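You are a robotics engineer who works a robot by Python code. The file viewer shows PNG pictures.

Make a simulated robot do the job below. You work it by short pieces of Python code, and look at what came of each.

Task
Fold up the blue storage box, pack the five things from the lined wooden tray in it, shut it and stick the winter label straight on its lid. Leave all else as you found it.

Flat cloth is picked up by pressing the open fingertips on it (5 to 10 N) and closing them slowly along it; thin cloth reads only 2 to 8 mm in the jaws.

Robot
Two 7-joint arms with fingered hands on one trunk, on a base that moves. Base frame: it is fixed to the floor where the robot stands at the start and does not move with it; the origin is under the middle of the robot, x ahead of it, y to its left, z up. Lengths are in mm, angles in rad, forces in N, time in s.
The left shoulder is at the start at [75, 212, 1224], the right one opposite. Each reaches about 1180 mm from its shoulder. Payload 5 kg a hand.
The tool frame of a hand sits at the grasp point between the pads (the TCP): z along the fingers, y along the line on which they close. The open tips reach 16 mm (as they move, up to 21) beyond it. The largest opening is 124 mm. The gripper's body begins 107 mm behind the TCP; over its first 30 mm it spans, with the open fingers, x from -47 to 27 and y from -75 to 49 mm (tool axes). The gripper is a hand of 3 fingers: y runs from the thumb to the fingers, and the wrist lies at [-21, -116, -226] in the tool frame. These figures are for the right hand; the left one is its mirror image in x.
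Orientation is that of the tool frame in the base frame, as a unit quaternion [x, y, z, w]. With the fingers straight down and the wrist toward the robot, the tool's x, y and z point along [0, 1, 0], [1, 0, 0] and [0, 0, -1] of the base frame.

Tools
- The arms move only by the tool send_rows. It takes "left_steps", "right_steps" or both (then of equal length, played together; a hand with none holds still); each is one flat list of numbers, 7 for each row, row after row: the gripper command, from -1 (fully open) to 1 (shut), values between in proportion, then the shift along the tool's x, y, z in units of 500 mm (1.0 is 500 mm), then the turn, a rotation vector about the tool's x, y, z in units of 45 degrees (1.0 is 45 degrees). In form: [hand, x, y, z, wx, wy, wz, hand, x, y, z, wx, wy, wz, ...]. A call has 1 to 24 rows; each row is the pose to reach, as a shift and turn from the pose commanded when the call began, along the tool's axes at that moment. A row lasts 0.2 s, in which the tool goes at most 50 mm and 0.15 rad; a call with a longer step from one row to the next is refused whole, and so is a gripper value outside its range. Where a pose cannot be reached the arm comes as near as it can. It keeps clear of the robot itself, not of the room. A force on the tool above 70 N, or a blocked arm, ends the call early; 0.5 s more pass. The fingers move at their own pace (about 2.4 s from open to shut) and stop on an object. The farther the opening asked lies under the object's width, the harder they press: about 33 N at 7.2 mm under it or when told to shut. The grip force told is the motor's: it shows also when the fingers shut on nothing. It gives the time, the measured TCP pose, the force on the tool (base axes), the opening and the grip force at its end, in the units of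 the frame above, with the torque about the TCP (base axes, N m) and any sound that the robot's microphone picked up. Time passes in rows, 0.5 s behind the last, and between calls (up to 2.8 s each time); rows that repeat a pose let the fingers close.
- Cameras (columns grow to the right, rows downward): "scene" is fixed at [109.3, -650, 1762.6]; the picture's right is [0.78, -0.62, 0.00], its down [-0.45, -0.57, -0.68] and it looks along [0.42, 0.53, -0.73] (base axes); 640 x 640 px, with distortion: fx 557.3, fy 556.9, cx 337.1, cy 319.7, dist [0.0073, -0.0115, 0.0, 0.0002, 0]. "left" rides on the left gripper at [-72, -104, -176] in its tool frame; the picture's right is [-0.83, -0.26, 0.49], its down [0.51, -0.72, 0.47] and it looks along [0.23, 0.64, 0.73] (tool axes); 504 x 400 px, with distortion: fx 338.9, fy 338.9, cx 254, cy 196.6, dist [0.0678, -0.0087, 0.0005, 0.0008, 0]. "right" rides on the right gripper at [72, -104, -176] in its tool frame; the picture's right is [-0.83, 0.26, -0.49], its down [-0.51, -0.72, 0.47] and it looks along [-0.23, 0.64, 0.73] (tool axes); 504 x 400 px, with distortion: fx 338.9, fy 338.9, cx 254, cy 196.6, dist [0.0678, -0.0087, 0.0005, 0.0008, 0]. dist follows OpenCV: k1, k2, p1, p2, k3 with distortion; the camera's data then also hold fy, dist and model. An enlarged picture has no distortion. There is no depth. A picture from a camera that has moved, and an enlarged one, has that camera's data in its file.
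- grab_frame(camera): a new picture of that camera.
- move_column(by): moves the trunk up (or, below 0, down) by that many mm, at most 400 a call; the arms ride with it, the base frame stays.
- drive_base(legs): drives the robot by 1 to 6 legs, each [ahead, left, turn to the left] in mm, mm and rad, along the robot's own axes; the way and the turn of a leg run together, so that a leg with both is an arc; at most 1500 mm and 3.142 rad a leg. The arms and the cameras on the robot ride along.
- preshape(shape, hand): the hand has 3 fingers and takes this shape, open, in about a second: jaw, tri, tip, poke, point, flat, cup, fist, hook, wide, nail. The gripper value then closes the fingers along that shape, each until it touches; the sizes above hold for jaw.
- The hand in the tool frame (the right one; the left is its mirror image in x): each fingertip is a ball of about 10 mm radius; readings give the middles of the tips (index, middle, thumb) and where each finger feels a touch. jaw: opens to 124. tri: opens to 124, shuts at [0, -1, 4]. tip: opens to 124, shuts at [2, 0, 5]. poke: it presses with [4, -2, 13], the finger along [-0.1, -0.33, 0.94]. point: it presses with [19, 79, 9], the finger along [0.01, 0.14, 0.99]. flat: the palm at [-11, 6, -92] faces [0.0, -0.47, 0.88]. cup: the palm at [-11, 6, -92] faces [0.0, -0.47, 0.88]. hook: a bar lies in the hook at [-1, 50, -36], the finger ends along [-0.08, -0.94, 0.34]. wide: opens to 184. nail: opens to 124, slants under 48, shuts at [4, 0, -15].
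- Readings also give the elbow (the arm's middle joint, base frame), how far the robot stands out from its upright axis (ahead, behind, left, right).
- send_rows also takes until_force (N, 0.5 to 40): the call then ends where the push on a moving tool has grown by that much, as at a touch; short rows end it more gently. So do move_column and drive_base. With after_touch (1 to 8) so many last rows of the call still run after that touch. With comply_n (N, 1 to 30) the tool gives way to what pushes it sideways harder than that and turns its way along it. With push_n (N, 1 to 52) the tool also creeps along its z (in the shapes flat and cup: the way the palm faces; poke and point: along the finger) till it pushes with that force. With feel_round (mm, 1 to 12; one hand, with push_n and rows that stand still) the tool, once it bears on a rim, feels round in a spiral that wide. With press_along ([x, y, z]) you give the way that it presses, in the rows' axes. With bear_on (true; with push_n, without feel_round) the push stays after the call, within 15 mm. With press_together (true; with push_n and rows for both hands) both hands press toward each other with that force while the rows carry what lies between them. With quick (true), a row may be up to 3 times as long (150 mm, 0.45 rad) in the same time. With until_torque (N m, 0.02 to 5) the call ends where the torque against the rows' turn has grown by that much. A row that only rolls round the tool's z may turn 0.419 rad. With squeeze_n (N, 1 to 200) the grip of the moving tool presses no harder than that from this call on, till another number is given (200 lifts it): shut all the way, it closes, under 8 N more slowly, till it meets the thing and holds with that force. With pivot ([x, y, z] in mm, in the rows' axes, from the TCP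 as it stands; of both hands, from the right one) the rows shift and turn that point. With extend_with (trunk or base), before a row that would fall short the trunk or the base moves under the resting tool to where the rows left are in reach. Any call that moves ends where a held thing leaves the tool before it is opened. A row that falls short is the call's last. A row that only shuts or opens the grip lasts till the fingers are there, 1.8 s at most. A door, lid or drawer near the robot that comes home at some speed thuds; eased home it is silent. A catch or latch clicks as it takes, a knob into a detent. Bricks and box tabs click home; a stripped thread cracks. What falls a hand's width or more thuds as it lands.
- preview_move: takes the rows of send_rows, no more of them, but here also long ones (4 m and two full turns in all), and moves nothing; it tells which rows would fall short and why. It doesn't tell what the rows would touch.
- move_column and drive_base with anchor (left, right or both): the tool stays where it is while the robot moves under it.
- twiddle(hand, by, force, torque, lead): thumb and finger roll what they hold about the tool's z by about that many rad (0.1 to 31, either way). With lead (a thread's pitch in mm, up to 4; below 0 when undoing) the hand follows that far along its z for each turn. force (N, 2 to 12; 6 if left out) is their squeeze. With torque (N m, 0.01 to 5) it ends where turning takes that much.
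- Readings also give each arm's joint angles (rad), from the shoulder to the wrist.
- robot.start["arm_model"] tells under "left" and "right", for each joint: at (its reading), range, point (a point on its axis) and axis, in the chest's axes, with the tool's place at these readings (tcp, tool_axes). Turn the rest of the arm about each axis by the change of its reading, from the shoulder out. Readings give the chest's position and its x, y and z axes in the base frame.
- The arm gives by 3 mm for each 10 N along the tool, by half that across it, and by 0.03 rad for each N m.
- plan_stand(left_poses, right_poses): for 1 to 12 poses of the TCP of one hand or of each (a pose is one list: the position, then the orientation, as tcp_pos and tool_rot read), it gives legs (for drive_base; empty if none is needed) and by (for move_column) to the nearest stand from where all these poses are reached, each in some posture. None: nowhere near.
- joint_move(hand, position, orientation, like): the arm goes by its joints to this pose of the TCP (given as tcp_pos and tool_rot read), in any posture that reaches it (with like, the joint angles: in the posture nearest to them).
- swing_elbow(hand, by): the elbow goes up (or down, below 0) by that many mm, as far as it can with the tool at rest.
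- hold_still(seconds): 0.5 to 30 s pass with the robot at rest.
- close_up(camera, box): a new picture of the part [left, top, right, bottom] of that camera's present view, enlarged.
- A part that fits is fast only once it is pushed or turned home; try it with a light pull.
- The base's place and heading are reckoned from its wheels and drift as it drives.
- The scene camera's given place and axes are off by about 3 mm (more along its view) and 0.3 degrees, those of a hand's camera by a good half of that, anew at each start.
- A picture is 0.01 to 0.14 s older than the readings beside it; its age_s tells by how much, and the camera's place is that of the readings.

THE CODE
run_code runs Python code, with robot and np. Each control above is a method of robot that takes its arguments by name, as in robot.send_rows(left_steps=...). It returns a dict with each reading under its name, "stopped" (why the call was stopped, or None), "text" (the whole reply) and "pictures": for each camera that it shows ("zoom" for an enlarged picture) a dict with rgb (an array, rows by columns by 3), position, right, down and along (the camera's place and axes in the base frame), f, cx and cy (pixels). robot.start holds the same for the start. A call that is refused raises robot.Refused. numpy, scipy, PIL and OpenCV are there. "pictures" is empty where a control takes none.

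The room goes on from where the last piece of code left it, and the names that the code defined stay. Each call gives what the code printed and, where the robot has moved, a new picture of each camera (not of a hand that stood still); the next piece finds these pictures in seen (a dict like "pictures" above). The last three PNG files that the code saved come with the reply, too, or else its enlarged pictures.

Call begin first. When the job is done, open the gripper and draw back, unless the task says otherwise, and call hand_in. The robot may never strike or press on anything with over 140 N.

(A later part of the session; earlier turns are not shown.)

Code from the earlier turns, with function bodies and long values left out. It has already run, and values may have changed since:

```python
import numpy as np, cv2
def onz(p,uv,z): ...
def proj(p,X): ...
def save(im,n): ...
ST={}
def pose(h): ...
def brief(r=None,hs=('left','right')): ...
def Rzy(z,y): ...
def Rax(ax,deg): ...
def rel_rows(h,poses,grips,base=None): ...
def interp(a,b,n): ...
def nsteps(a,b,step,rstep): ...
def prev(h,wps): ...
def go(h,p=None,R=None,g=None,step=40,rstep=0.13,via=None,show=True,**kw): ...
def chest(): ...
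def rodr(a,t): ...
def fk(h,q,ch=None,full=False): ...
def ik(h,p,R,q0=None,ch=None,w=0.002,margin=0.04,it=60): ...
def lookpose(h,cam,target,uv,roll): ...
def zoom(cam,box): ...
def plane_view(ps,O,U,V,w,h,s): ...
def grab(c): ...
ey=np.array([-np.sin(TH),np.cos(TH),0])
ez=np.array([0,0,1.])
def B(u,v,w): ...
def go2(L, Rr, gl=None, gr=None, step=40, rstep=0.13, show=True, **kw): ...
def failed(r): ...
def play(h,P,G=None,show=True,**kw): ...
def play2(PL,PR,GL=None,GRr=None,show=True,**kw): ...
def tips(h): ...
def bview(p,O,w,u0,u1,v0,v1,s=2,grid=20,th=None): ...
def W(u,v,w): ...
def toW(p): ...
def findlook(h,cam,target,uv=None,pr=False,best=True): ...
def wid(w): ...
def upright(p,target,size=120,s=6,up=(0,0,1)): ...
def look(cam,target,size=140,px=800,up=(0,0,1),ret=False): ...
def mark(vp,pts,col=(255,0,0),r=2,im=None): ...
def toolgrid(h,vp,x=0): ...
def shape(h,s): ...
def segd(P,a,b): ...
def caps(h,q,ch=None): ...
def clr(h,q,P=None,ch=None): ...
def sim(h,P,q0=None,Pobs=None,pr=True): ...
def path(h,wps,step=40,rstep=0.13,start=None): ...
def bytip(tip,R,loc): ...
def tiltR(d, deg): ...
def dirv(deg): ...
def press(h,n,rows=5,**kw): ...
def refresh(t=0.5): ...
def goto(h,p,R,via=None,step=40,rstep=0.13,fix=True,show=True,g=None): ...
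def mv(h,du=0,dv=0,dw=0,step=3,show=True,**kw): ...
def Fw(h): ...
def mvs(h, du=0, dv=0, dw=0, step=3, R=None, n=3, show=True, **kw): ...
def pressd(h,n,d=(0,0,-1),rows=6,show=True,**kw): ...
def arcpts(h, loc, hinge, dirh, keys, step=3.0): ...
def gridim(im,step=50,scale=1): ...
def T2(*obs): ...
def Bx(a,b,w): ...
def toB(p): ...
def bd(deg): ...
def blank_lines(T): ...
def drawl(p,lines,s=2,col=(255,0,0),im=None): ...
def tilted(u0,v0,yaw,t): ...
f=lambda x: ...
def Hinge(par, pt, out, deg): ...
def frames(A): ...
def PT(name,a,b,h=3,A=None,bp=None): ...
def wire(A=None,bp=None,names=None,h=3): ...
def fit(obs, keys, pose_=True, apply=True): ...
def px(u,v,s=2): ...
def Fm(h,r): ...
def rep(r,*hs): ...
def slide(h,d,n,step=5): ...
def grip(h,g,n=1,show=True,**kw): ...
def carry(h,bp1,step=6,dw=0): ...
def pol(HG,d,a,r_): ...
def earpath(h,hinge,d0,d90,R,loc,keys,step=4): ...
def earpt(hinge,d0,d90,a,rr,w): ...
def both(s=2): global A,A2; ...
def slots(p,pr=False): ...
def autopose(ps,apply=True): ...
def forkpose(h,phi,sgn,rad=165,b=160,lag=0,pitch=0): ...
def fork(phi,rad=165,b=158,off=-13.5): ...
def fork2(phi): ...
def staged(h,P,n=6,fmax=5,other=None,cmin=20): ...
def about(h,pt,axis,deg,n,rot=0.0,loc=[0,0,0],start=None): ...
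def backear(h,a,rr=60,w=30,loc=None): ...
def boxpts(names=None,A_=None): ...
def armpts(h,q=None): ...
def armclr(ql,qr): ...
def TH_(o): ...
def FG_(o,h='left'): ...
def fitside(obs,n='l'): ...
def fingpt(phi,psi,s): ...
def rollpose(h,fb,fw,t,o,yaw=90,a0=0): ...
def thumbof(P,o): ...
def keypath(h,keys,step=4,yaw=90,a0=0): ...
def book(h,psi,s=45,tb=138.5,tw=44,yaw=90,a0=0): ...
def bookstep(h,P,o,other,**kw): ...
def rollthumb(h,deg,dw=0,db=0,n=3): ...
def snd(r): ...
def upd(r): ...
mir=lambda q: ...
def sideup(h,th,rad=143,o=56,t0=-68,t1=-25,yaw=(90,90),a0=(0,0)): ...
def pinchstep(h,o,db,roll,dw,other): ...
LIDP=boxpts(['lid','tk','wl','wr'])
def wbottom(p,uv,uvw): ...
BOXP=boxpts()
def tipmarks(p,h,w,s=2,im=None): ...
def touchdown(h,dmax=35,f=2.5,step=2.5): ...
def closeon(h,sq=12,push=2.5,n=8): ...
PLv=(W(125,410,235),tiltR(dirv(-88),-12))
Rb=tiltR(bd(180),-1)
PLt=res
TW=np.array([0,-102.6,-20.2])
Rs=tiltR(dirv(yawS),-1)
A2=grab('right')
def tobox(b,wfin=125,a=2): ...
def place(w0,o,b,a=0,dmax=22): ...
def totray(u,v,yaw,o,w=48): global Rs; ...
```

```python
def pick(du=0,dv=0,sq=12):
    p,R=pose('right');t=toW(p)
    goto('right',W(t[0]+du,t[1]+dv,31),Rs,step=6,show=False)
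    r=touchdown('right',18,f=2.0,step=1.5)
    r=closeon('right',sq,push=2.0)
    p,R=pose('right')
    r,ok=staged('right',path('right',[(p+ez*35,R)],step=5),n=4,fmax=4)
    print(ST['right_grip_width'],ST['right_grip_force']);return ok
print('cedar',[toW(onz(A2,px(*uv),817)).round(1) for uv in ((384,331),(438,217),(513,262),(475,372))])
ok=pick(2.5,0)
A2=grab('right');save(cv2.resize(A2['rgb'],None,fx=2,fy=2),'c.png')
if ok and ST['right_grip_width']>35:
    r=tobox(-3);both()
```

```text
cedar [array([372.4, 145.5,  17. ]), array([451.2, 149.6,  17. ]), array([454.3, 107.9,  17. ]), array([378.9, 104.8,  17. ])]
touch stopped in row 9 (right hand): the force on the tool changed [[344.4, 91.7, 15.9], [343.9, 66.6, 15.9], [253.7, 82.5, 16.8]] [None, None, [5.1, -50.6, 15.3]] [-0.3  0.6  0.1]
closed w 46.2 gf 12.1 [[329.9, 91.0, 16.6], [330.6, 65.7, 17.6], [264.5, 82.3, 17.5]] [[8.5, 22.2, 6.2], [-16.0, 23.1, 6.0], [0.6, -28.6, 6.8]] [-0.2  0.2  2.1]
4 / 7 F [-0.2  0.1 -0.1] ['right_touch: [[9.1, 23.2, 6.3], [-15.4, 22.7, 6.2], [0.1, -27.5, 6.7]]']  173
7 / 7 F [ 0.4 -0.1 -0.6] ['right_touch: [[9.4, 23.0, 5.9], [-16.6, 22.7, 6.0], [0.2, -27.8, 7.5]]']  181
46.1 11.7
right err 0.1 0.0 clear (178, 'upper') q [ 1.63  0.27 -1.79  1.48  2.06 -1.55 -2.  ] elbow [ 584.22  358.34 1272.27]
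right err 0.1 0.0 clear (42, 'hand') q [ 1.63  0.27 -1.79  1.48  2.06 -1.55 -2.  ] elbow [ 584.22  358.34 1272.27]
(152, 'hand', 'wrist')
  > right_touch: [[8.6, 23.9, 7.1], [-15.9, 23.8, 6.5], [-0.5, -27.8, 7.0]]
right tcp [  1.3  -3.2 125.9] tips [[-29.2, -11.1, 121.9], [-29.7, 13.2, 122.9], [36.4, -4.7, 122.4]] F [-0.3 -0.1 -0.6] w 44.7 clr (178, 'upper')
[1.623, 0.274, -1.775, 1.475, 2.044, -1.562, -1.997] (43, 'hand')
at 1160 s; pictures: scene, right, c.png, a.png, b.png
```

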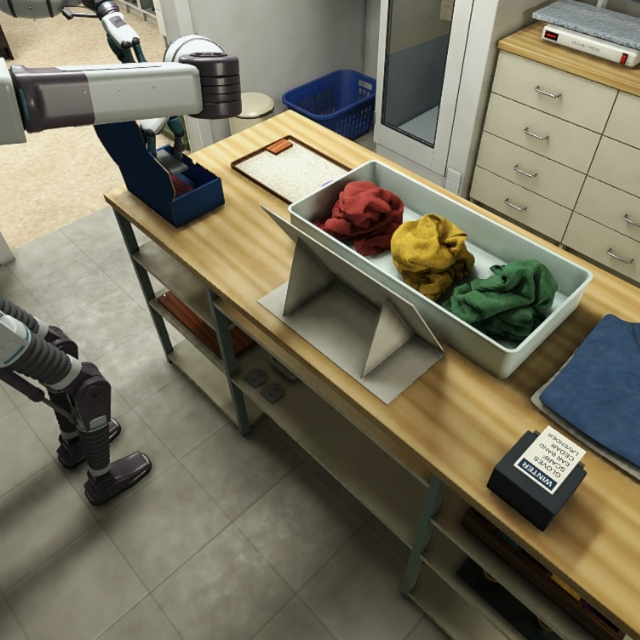

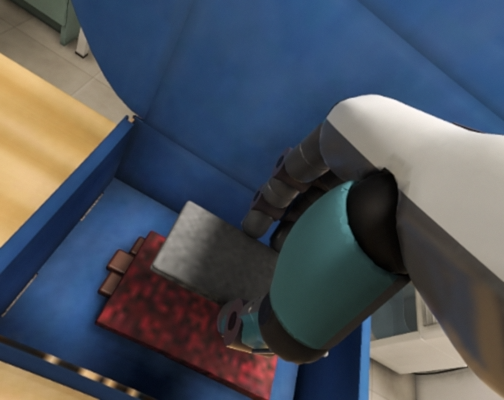

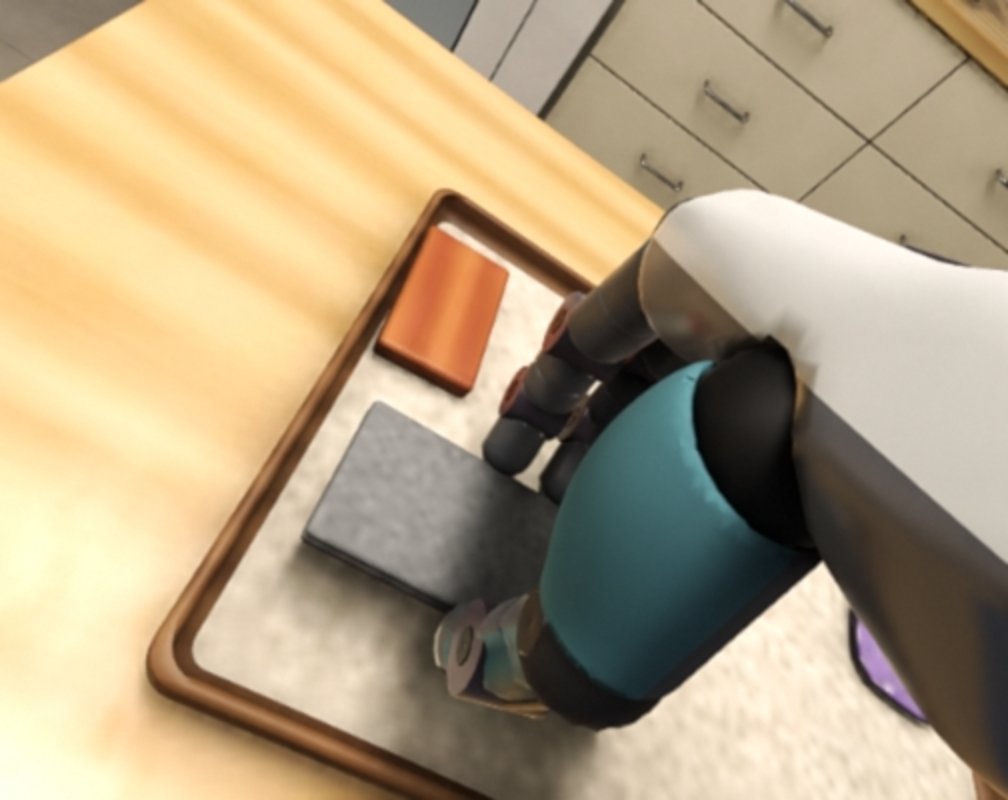

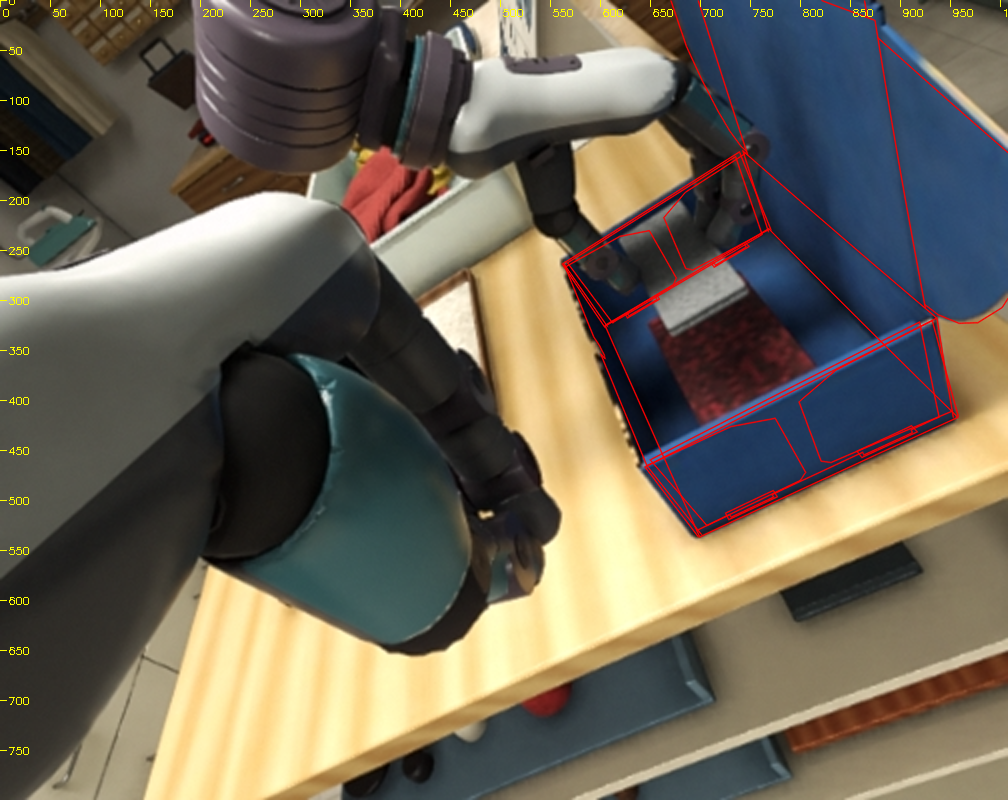

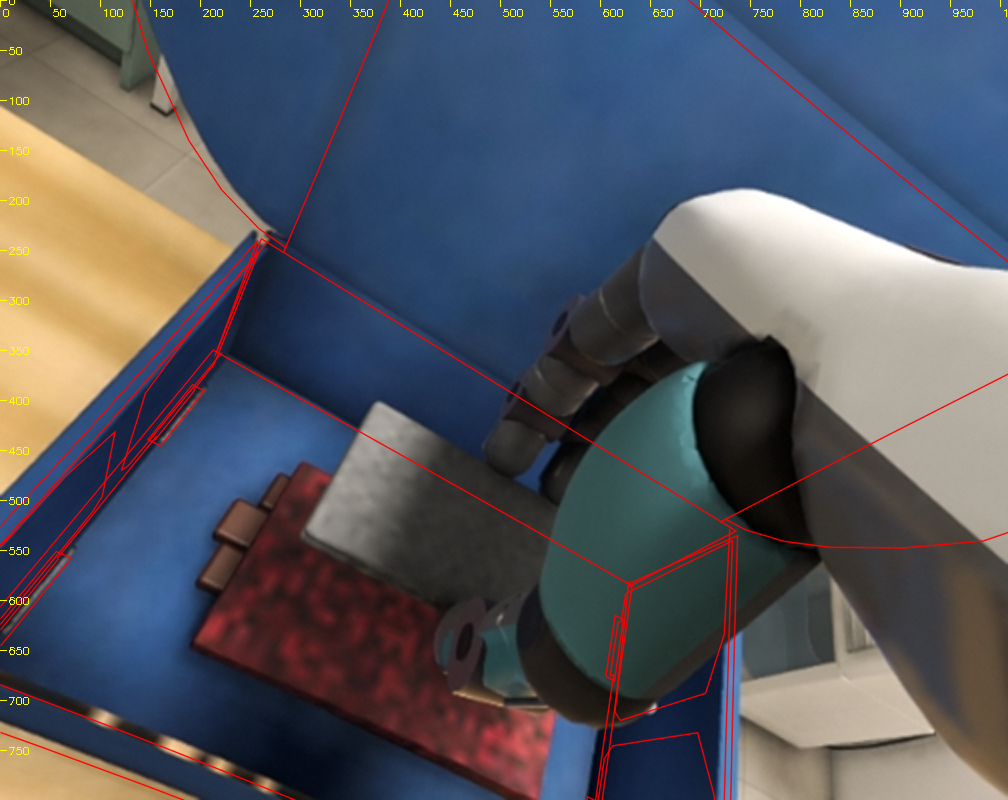

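```python
r=place(56,64,-3,a=2)
A2=grab('right');save(cv2.resize(A2['rgb'],None,fx=2,fy=2),'c.png')
Rd=tiltR(dirv(10),-14)
Pd=bytip(W(414,126,60),Rd,TW)
Wp=[(Bx(35,-8,170),Rb),(W(190,50,190),tiltR(dirv(125),0)),(W(330,80,180),tiltR(dirv(60),0)),(Pd[0]+ez*60,Rd)]
P=path('right',Wp+[bytip(W(414,126,24),Rd,TW),bytip(W(385,80,24),Rd,TW)]);q=sim('right',P);sim('right',P,Pobs=LIDP)
q=sim('right',path('right',Wp+[bytip(W(414,126,24),Rd,TW)]),Pobs=LIDP)
r=goto('right',*Wp[-1],via=Wp[:-1],step=35)
r=shape('right','wide')
print(toW(tips('right')).round(1),ST['right_joint angles'])
refresh();A2=grab('right');save(gridim(tipmarks(A2,'right',17)),'b.png')
```

```text
6 / 9 F [ 0.   0.  -0.5] ['right_touch: [[8.4, 22.5, 6.7], [-16.3, 24.1, 7.1], [-0.8, -28.1, 8.6]]']  164
9 / 9 F [ 0.2 -0.5 -0.4] ['right_touch: [[8.8, 23.9, 6.8], [-15.6, 24.0, 7.0], [0.6, -28.5, 8.4]]']  154
touch stopped in row 11 (right hand): the force on the tool change [[-3.3, 137.5, 40.3], [-4.0, 161.7, 41.3], [61.7, 145.6, 40.9]] [[8.1, 23.2, 6.2], [-15.9, 23.9, 7.0], [0.0, -27.5, 6.3]] [-0.  -0.2  0.4]
[ 0.7 -3.5 44.3]
right tcp [ 0.4 -3.2 45. ] tips [[-41.4, -11.0, 40.6], [-41.0, 12.8, 41.4], [43.7, -3.4, 40.6]] F [ 0.2 -0.2  0.3] w 63.9 clr (153, 'upper')
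  gf 0.1
6 / 9 F [ 0.3 -0.3  0.4] []  168
9 / 9 F [ 0.2 -0.2  0.4] []  179
right err 6.8 0.009 clear (171, 'upper') q [ 1.66 -0.01 -2.49  0.65  1.04 -0.25  1.45] elbow [ 578.28  477.79 1259.72]
right err 6.8 0.009 clear (28, 'upper') q [ 1.66 -0.01 -2.49  0.65  1.04 -0.25  1.45] elbow [ 578.28  477.79 1259.72]
right err 6.8 0.009 clear (28, 'upper') q [ 1.46 -0.18 -2.18  0.16  1.62 -0.3   0.53] elbow [ 531.14  560.86 1180.82]
right tcp [489.9  -8.9 124.9] tips [[529.8, 5.7, 129.8], [533.2, -17.9, 130.4], [449.2, -15.4, 111.1]] F [ 0.3 -0.   0.1] w 64.0 clr (270, 'upper')
[[606.3 168.1 166.5]
 [609.8 145.1 164.9]
 [414.8 124.1 118.6]] [1.653, -0.005, -2.065, 0.572, 1.196, -0.442, 0.92]
at 1181 s; pictures: scene, right, c.png, b.png
```

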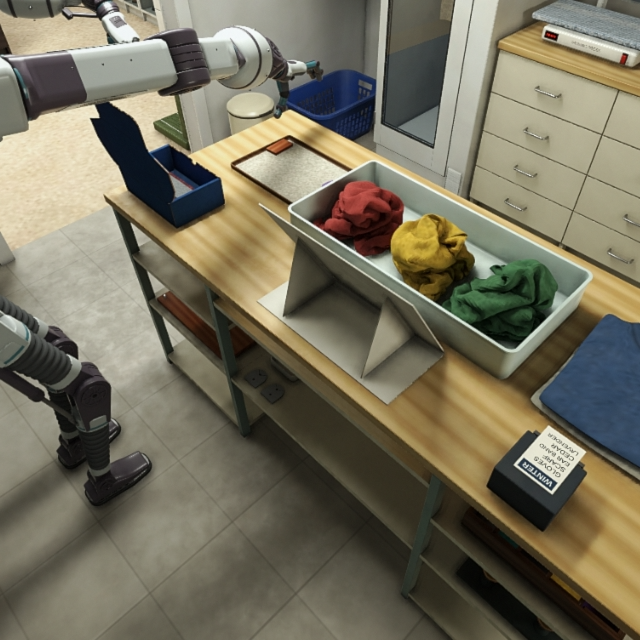

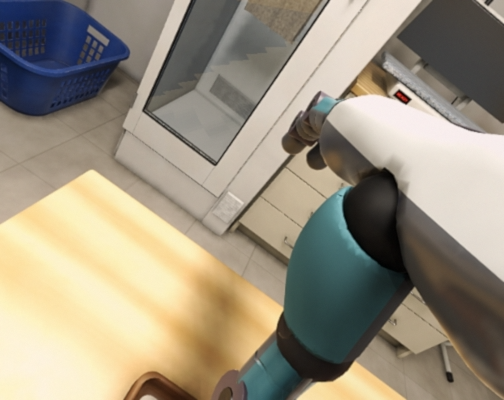

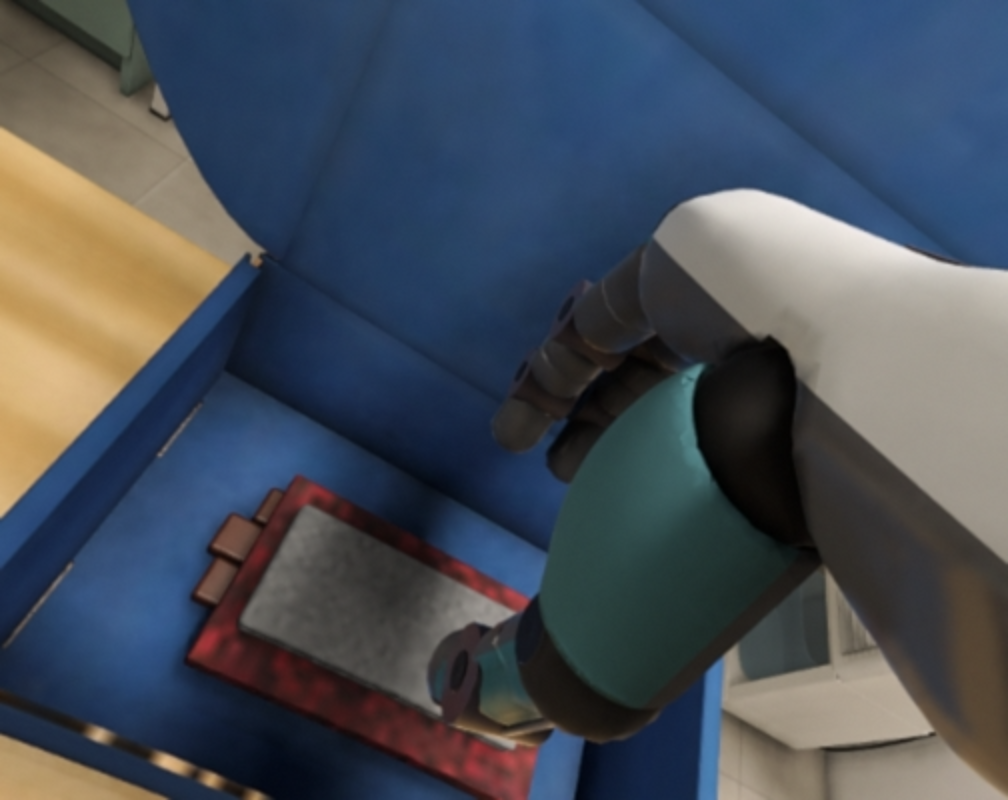

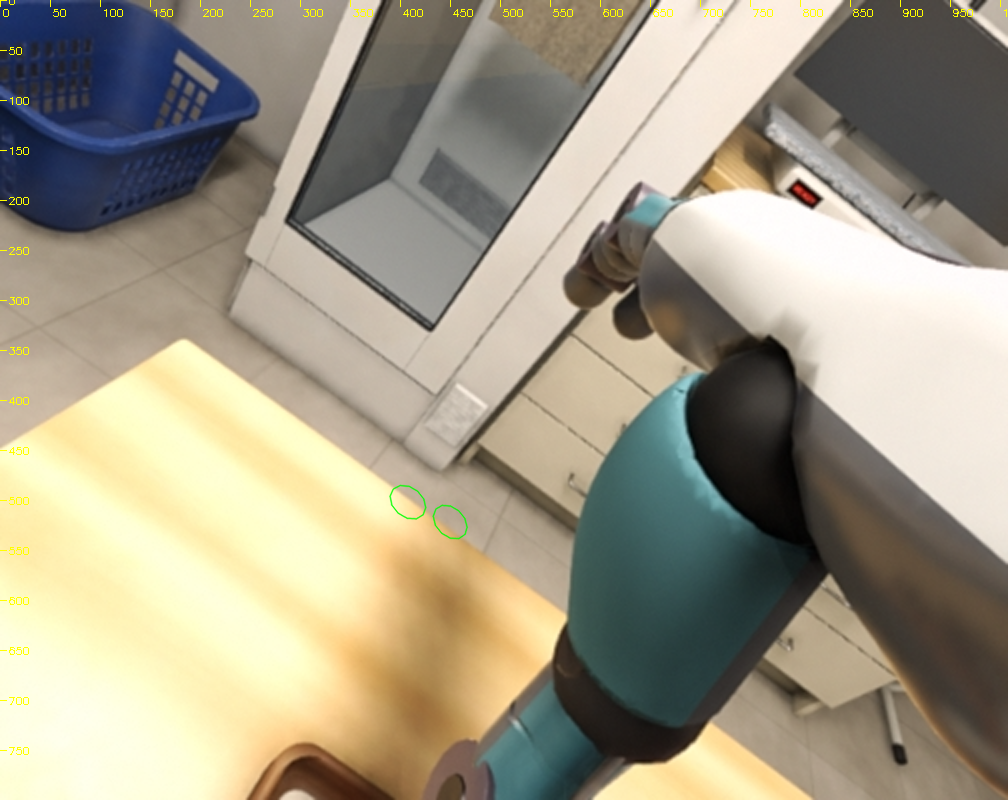

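```python
for t in (-18,-22,-25):
    Rd=tiltR(dirv(5),t)
    P=path('right',[bytip(W(404,126,110),Rd,TW),bytip(W(404,126,24),Rd,TW)])
    q=sim('right',P,Pobs=LIDP)
r=goto('left',*PLt,step=35,show=False) if False else None
Rd=tiltR(dirv(5),-22)
r=goto('right',*bytip(W(404,126,100),Rd,TW),step=15)
r=upd(robot.swing_elbow(hand='right',by=40));print(r['stopped'],ST['right_elbow'])
P=path('right',[bytip(W(404,126,24),Rd,TW)]);q=sim('right',P,Pobs=LIDP)
res=findlook('left',W(190,400,200),W(410,110,10));q2=sim('left',path('left',[res]),Pobs=BOXP);print(toW(res[0]),armclr(q2,q))
```

```text
right err 0.2 0.001 clear (90, 'upper') q [ 1.53 -0.06 -2.17  0.47  0.84 -0.38  1.37] elbow [ 556.68  510.26 1211.16]
right err 0.1 0.0 clear (110, 'fore1') q [ 1.55 -0.02 -2.16  0.58  0.54 -0.43  1.65] elbow [ 563.65  489.74 1218.4 ]
right err 0.0 0.0 clear (118, 'fore1') q [ 1.55  0.01 -2.12  0.65  0.35 -0.47  1.79] elbow [ 566.25  476.05 1218.44]
right tcp [478.4 -19.4 119.4] tips [[563.2, -3.9, 175.0], [566.9, -28.4, 175.7], [375.6, -28.8, 97.9]] F [-0.3 -0.2  0.4] w 183.4 clr (235, 'upper')
None [584.5, 475.2, 1308.0]
right err 0.1 0.0 clear (113, 'fore1') q [ 1.6  -0.06 -2.38  0.59  0.62 -0.39  1.8 ] elbow [ 566.03  503.73 1235.97]
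left err 0.0 0.0 clear (171, 'cam') q [ 1.21  0.77 -1.2   1.22  2.35 -0.49 -1.65] elbow [ 336.39 1162.61 1163.14]
[370.68 301.77 131.58] (86, 'hand', 'cam')
at 1184 s; pictures: scene, right
```

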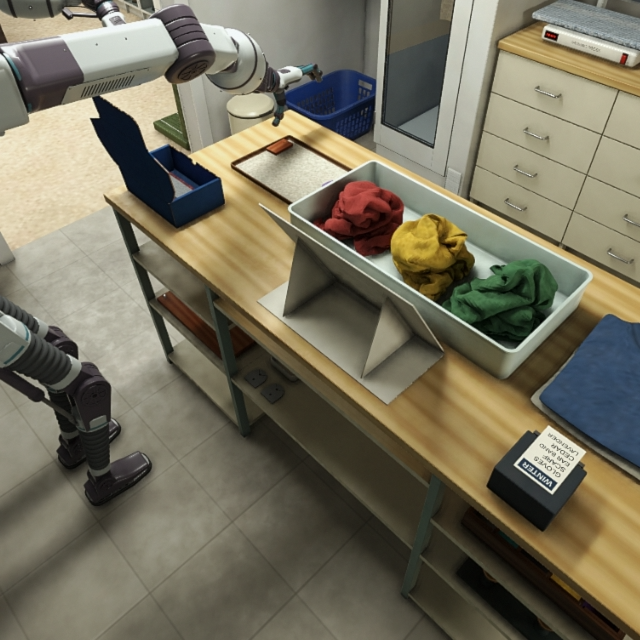

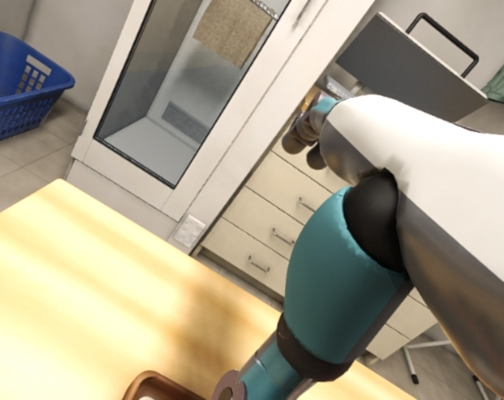

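```python
PLc=findlook('left',W(190,440,210),W(390,90,10))
r=goto('left',*PLc,step=35,show=False)
r=goto('right',*bytip(W(408,126,40),Rd,TW),step=10);print(toW(tips('right')).round(1),clr('right',ST['right_joint angles'],LIDP))
r=touchdown('right',18,f=2.0,step=1.5)
r=slide('right',B(-40,-50,0),3.0,step=3)
print(toW(tips('right')).round(1))
r=mvs('right',dw=60,du=-30,step=10,show=False)
refresh();A=grab('left')
c=proj(A,[W(300,170,10),W(480,170,10),W(480,0,10),W(300,0,10)]);lo=np.maximum(c.min(0)-5,0);hi=np.minimum(c.max(0)+5,[504,400]);TB_=[lo[0],lo[1],hi[0],hi[1]]
ZL=zoom('left',TB_);save(gridim(tipmarks(ZL,'right',17)),'zl.png')
```

```text
right tcp [483.  -20.2  58.2] tips [[568.1, -4.7, 113.2], [571.8, -29.2, 114.0], [380.0, -29.5, 37.3]] F [-0.   0.4  0.4] w 183.4 clr (244, 'upper')
[[594.6 149.8 113.2]
 [598.5 125.4 114. ]
 [406.7 123.2  37.3]] (121, 'fore1')
touch stopped in row 10 (right hand): the force on the tool change [[593.8, 150.5, 101.2], [597.8, 126.0, 102.0], [406.6, 125.2, 27.4]] [None, None, [0.0, -107.1, -11.3]] [ 1.1 -0.5  1.8]
  > right_touch: [-, -, [0.5, -106.3, -11.7]]
right tcp [441.1 -68.   33.4] tips [[526.5, -52.7, 88.0], [530.2, -77.1, 88.7], [338.8, -76.1, 14.9]] F [0.6 0.5 2. ] w 183.9 clr (168, 'upper')
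[[553.4 101.4  88. ]
 [557.4  77.   88.7]
 [366.   76.2  14.9]]
at 1200 s; pictures: scene, right, left, zl.png
```

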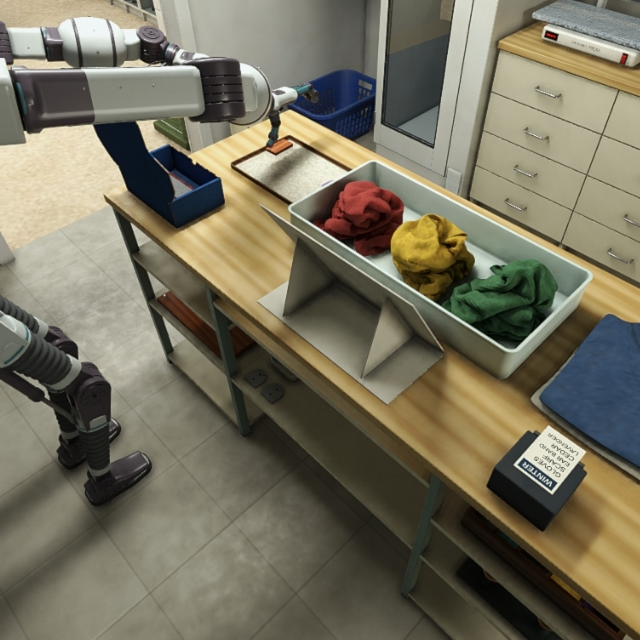

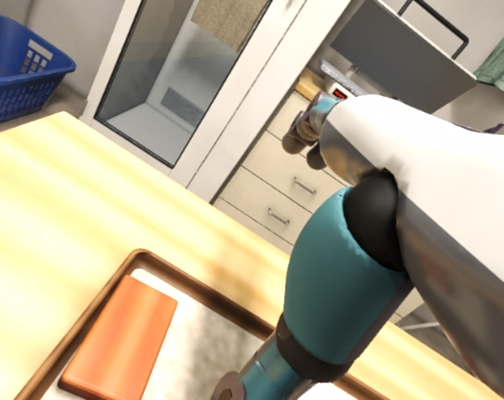

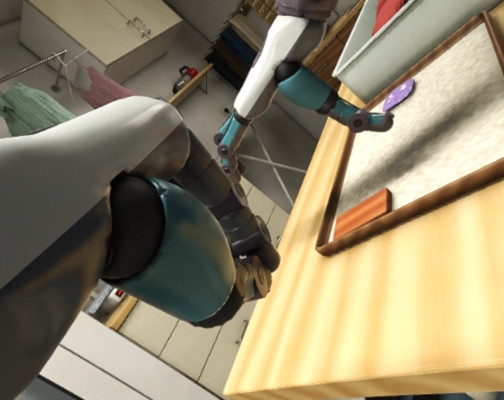

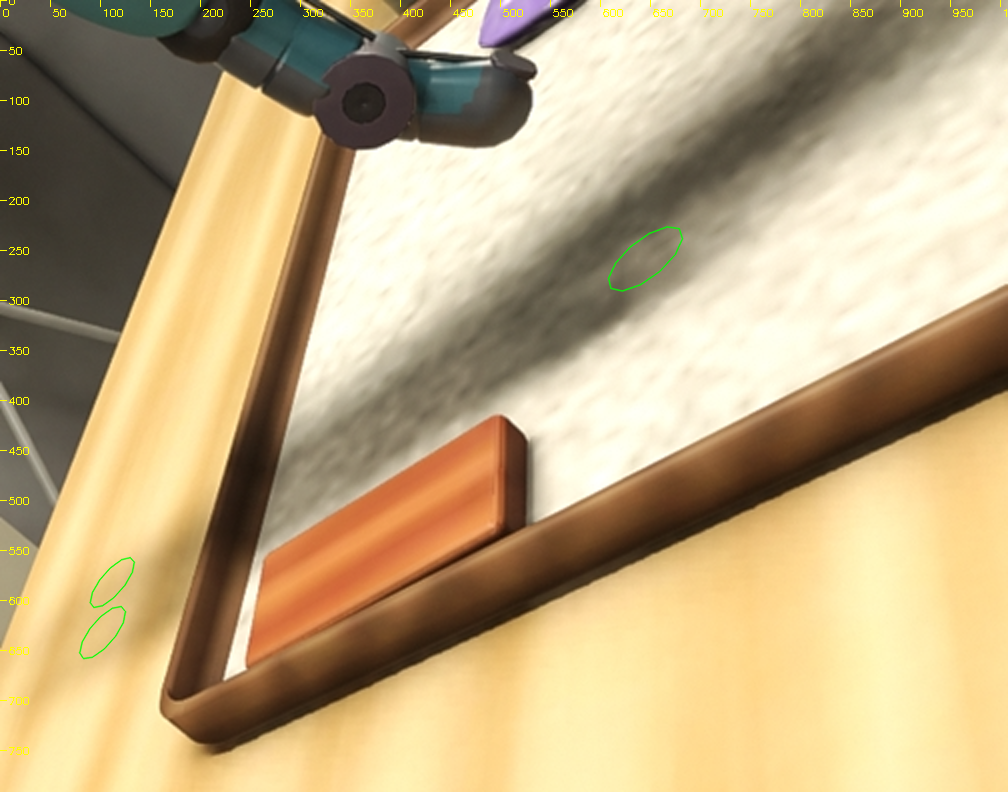

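```python
r=mvs('right',dw=40,du=-20,step=15,n=1,show=False)
r=shape('right','jaw');r=grip('right',wid(97),n=3,show=False)
Rs=tiltR(dirv(2.5),-1)
Wp=[(W(400,122,110),Rs),(W(405,126,46),Rs)]
q=sim('right',path('right',Wp+[(W(405,126,20),Rs)]),Pobs=LIDP);print(armclr(ST['left_joint angles'],q))
r=goto('right',*Wp[-1],via=Wp[:-1],step=15);print(toW(tips('right')).round(1))
refresh();A2=grab('right');save(gridim(tipmarks(A2,'right',17)),'b.png')
ZL=zoom('left',TB_);save(gridim(tipmarks(ZL,'right',17)),'zl.png')
```

```text
right err 0.1 0.0 clear (149, 'fore2') q [ 1.61  0.11 -2.04  0.88  1.03 -0.68  1.21] elbow [ 579.78  431.04 1249.36]
(108, 'hand', 'cam')
right tcp [380.5 -25.8  45.2] tips [[437.9, -14.7, 42.3], [439.4, -40.3, 41.0], [320.4, -28.0, 39.9]] F [0.  0.  0.2] w 99.7 clr (217, 'upper')
[[464.5 138.6  42.3]
 [466.2 112.9  41. ]
 [347.1 124.1  39.9]]
at 1207 s; pictures: scene, right, b.png, zl.png
```

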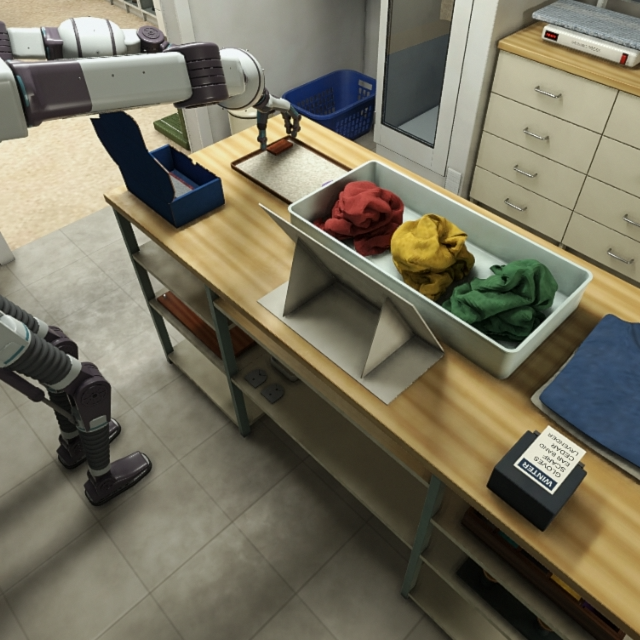

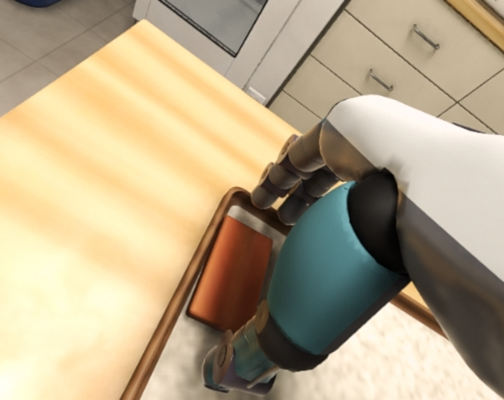

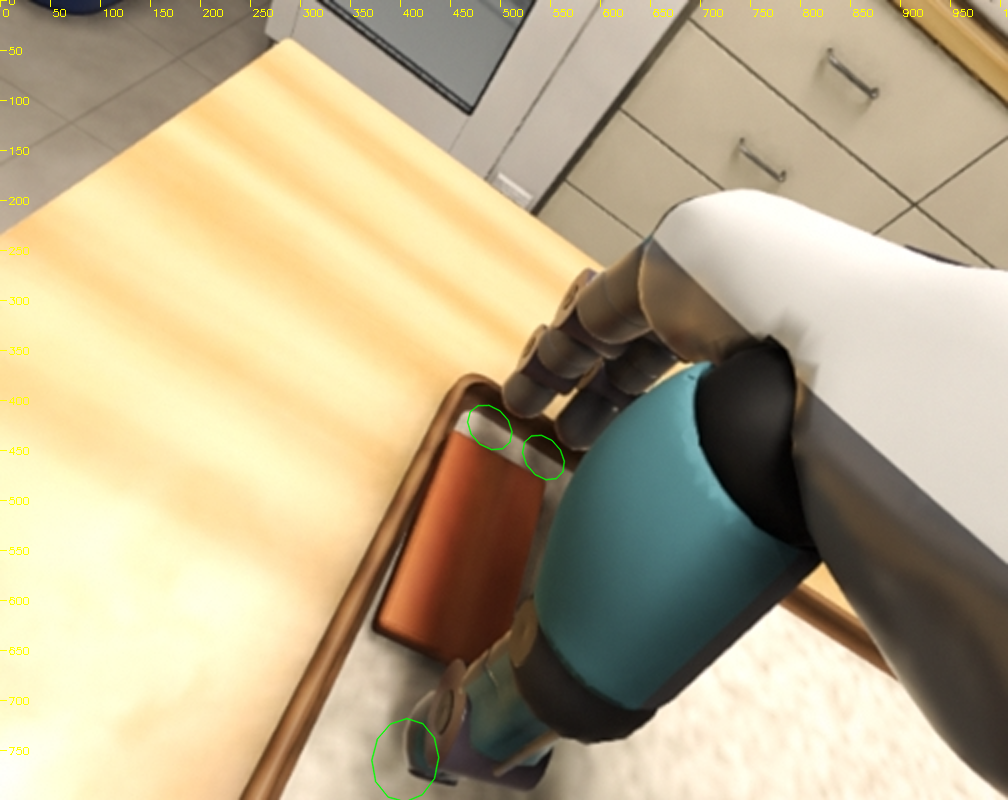

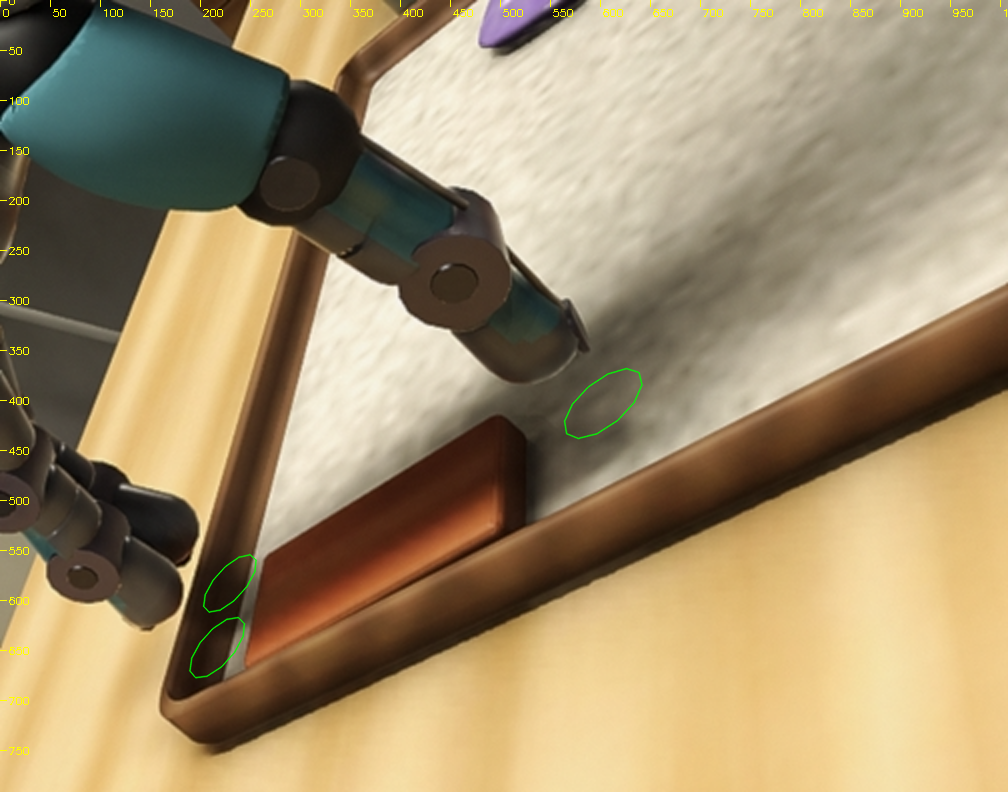

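```python
r=goto('right',W(403.5,127,31),Rs,step=5,show=False)
r=touchdown('right',16,f=2.0,step=1.2)
r=mvs('right',dw=1.0,n=1,show=False)
r=mvs('right',du=-16,dv=-1,step=2.5)
print(toW(tips('right')).round(1))
refresh();A2=grab('right');save(gridim(tipmarks(A2,'right',17)),'b.png')
ZL=zoom('left',TB_);save(gridim(tipmarks(ZL,'right',17)),'zl.png')
```

```text
touch stopped in row 12 (right hand): the force on the tool change [[458.2, 137.6, 17.6], [460.1, 111.9, 16.4], [342.7, 123.1, 15.8]] None [ 0.2 -1.3 -0.5]
right tcp [360.5 -27.2  20.1] tips [[417.9, -15.6, 17.5], [419.6, -41.3, 16.3], [300.6, -29.4, 14.3]] F [ 0.1 -0.3  0.1] w 99.6 clr (204, 'upper')
[[444.5 137.5  17.5]
 [446.4 111.8  16.3]
 [327.3 122.6  14.3]]
at 1215 s; pictures: scene, right, b.png, zl.png
```

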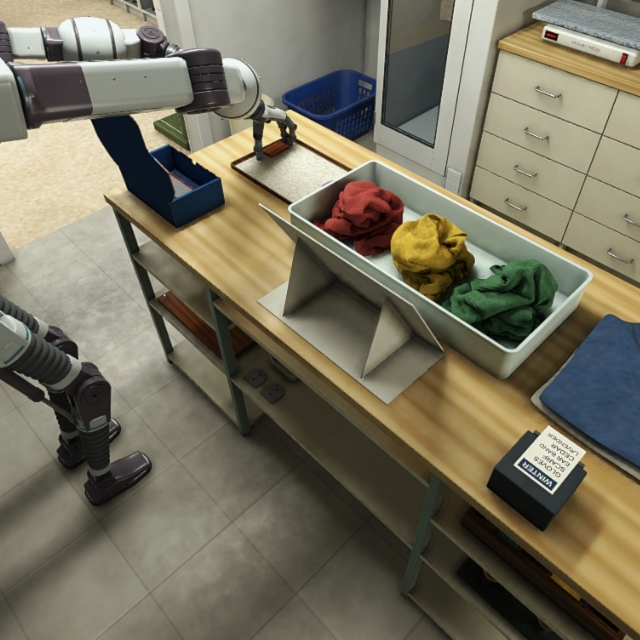

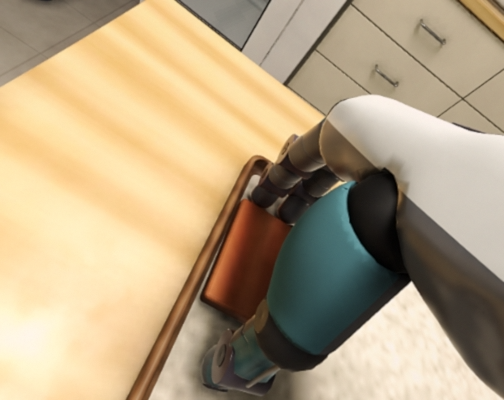

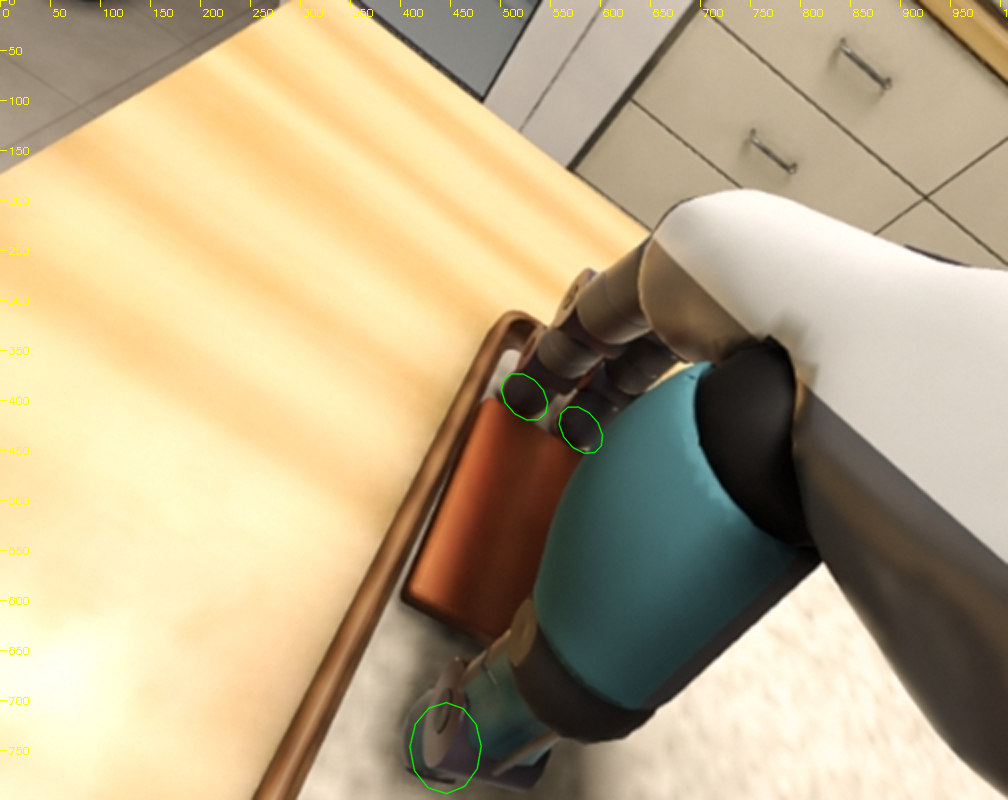

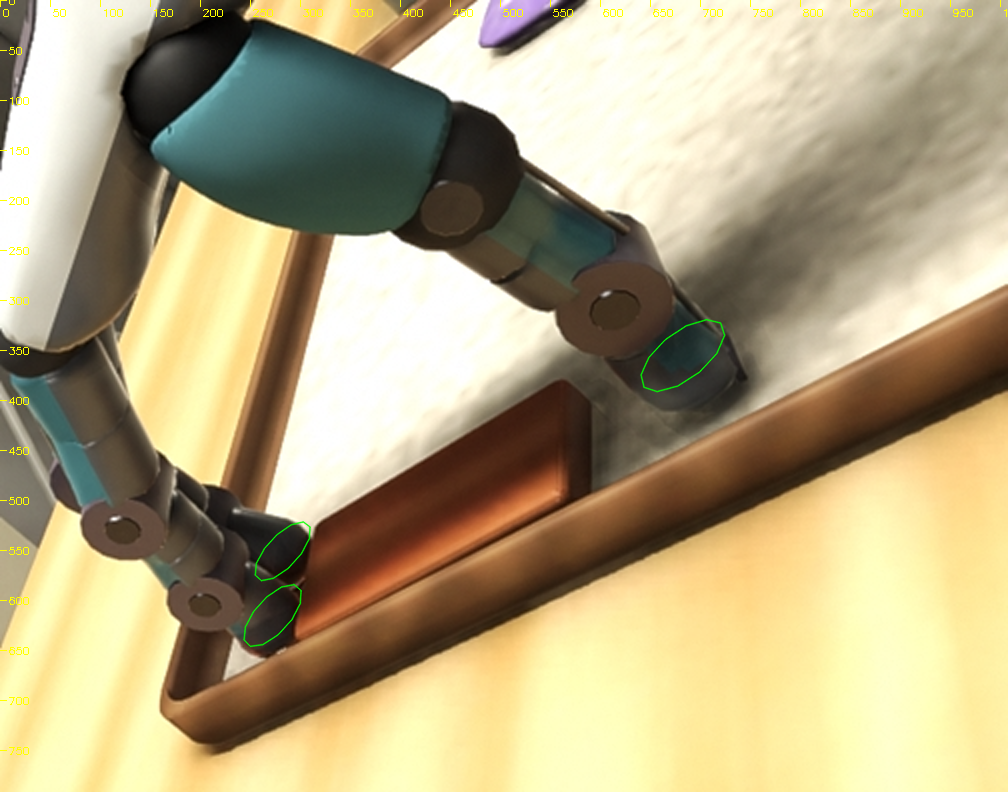

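```python
p,R=pose('right');t=toW(p)
Rs=tiltR(dirv(2.5),-0.3)
r=goto('right',W(t[0]+8,t[1]+2.5,22),Rs,step=3,show=False)
r=pressd('right',3,rows=5,show=False);print(toW(tips('right')).round(1))
r=closeon('right',10,push=3.0)
p,R=pose('right')
r,ok=staged('right',path('right',[(p+ez*8-ey*2,R),(p+ez*30-ey*6,R)],step=4),n=4,fmax=4)
print(ST['right_grip_width'],ST['right_grip_force'])
ZL=zoom('left',TB_);save(cv2.resize(ZL['rgb'],None,fx=2,fy=2),'zl.png')
```

```text
[[446.9 137.8  14.4]
 [450.3 114.1  15.5]
 [345.7 125.4  15.4]]
closed w 76.1 gf 9.9 [[442.7, 138.1, 16.8], [443.0, 113.7, 16.0], [347.8, 125.8, 17.3]] [[8.0, 40.5, 4.8], [-13.9, 40.9, 7.4], [0.7, -41.6, 5.1]] [ 0.  -0.2  3.4]
4 / 9 F [-0.3  0.  -0. ] ['right_touch: [[7.4, 40.4, 4.8], [-16.3, 39.4, 4.8], [-0.6, -40.3, 3.9]]']  208
8 / 9 F [-0.2  0.1 -0.4] ['right_touch: [[8.4, 39.4, 5.0], [-15.3, 39.2, 5.3], [0.2, -40.4, 3.9]]']  210
9 / 9 F [-0.3 -0.3  0.1] ['right_touch: [[8.8, 39.6, 4.0], [-15.4, 40.4, 5.0], [-0.8, -39.9, 3.5]]']  209
75.2 10.2
at 1224 s; pictures: scene, right, zl.png
```

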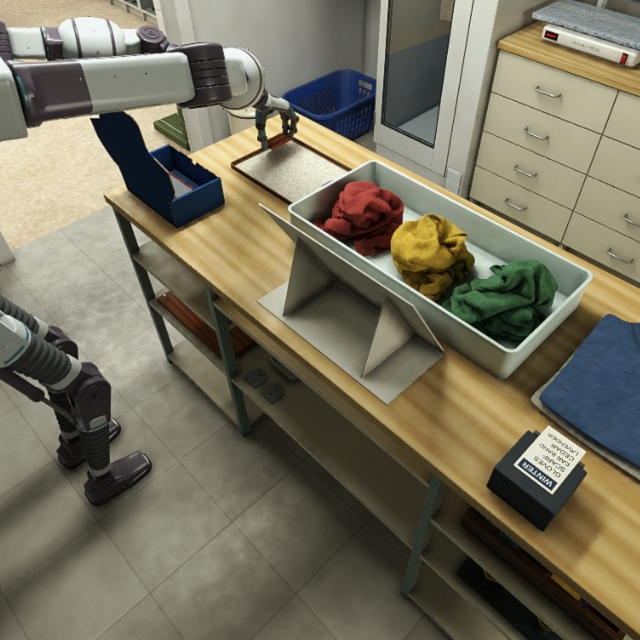

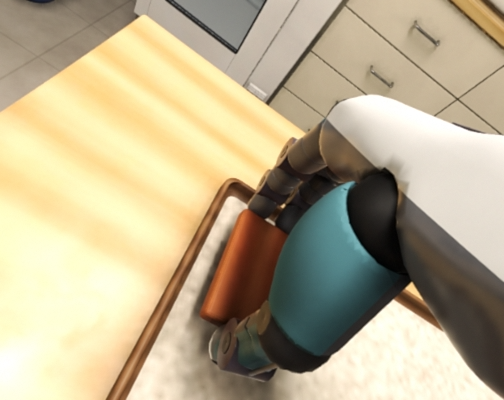

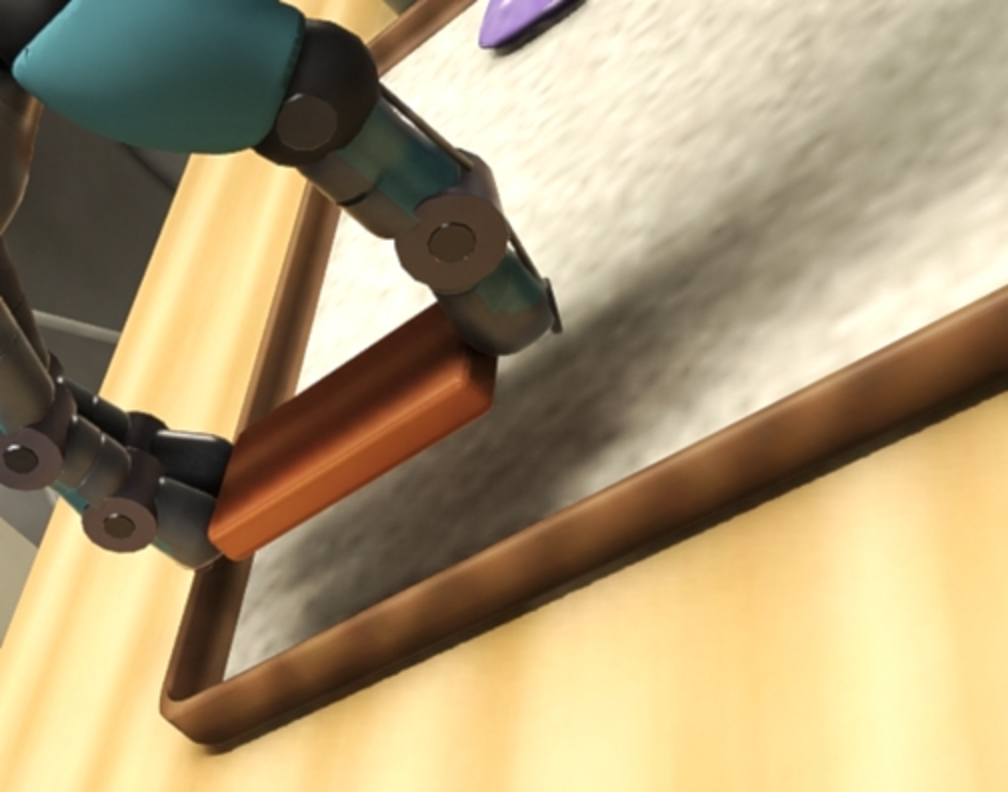

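```python
r=goto('left',*PLv,step=35,show=False)
r=tobox(-34,a=1)
if not r['stopped'] and ST['right_grip_width']>70:
    r=place(64,87,-34,a=1)
    A2=grab('right');save(cv2.resize(A2['rgb'],None,fx=2,fy=2),'c.png')
    totray(376,-148,0,76,w=52)
```

```text
right err 0.1 0.0 clear (149, 'upper') q [ 1.58  0.34 -1.72  1.53  1.99 -1.61 -1.99] elbow [ 577.86  324.72 1252.  ]
right err 0.1 0.0 clear (41, 'hand') q [ 1.58  0.34 -1.72  1.53  1.99 -1.61 -1.99] elbow [ 577.86  324.72 1252.  ]
(186, 'hand', 'wrist')
  > right_touch: [[8.7, 40.3, 5.0], [-14.6, 39.5, 3.8], [-0.3, -40.1, 3.6]]
right tcp [  1.2 -33.6 127.2] tips [[-45.8, -42.5, 123.1], [-45.9, -19.1, 124.5], [49.3, -33.8, 123.3]] F [0.4 0.2 0.4] w 74.3 clr (146, 'upper')
[1.573, 0.344, -1.696, 1.522, 1.983, -1.62, -1.988] (42, 'hand')
6 / 8 F [ 0.3 -0.1 -0.6] ['right_touch: [[8.8, 39.5, 4.8], [-15.2, 40.1, 4.2], [-0.2, -39.0, 3.7]]']  131
8 / 8 F [-0.1 -0.4 -0.7] ['right_touch: [[9.2, 40.4, 5.4], [-15.5, 39.7, 4.0], [0.9, -39.9, 4.2]]']  128
touch stopped in row 10 (right hand): the force on the tool change [[-19.8, 106.2, 46.9], [-20.0, 129.6, 48.0], [75.4, 116.4, 48.4]] [[9.5, 39.6, 4.7], [-15.0, 40.1, 4.2], [-0.6, -40.1, 4.0]] [ 0.5 -0.7  0.9]
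[  0.3 -33.6  51. ]
right tcp [  0.3 -33.5  50.9] tips [[-53.1, -42.6, 46.9], [-52.9, -18.5, 47.9], [55.1, -34.2, 46.3]] F [-0.2 -0.   0.4] w 86.6 clr (124, 'upper')
  gf 0.0
6 / 9 F [-0.2 -0.2  0.3] []  138
9 / 9 F [0.  0.4 0.1] []  149
right err 0.0 0.0 clear (87, 'fore2') q [ 1.6   0.59 -1.95  1.18  0.92 -0.6   1.1 ] elbow [ 544.46  210.6  1260.03]
right err 0.0 0.0 clear (59, 'hand') q [ 1.6   0.59 -1.95  1.18  0.92 -0.6   1.1 ] elbow [ 544.46  210.6  1260.03]
(293, 'upper', 'upper')
right tcp [ 347.6 -301.4   51.9] tips [[395.9, -292.1, 47.5], [395.5, -318.2, 47.3], [298.4, -302.0, 48.5]] F [-0.2 -0.5 -0.2] w 76.3 clr (98, 'fore2')
[[ 425.2 -139.3   47.5]
 [ 425.  -165.4   47.3]
 [ 327.7 -150.1   48.5]] (245, 'fore2')
at 1255 s; pictures: scene, right, left, c.png, b.png
```

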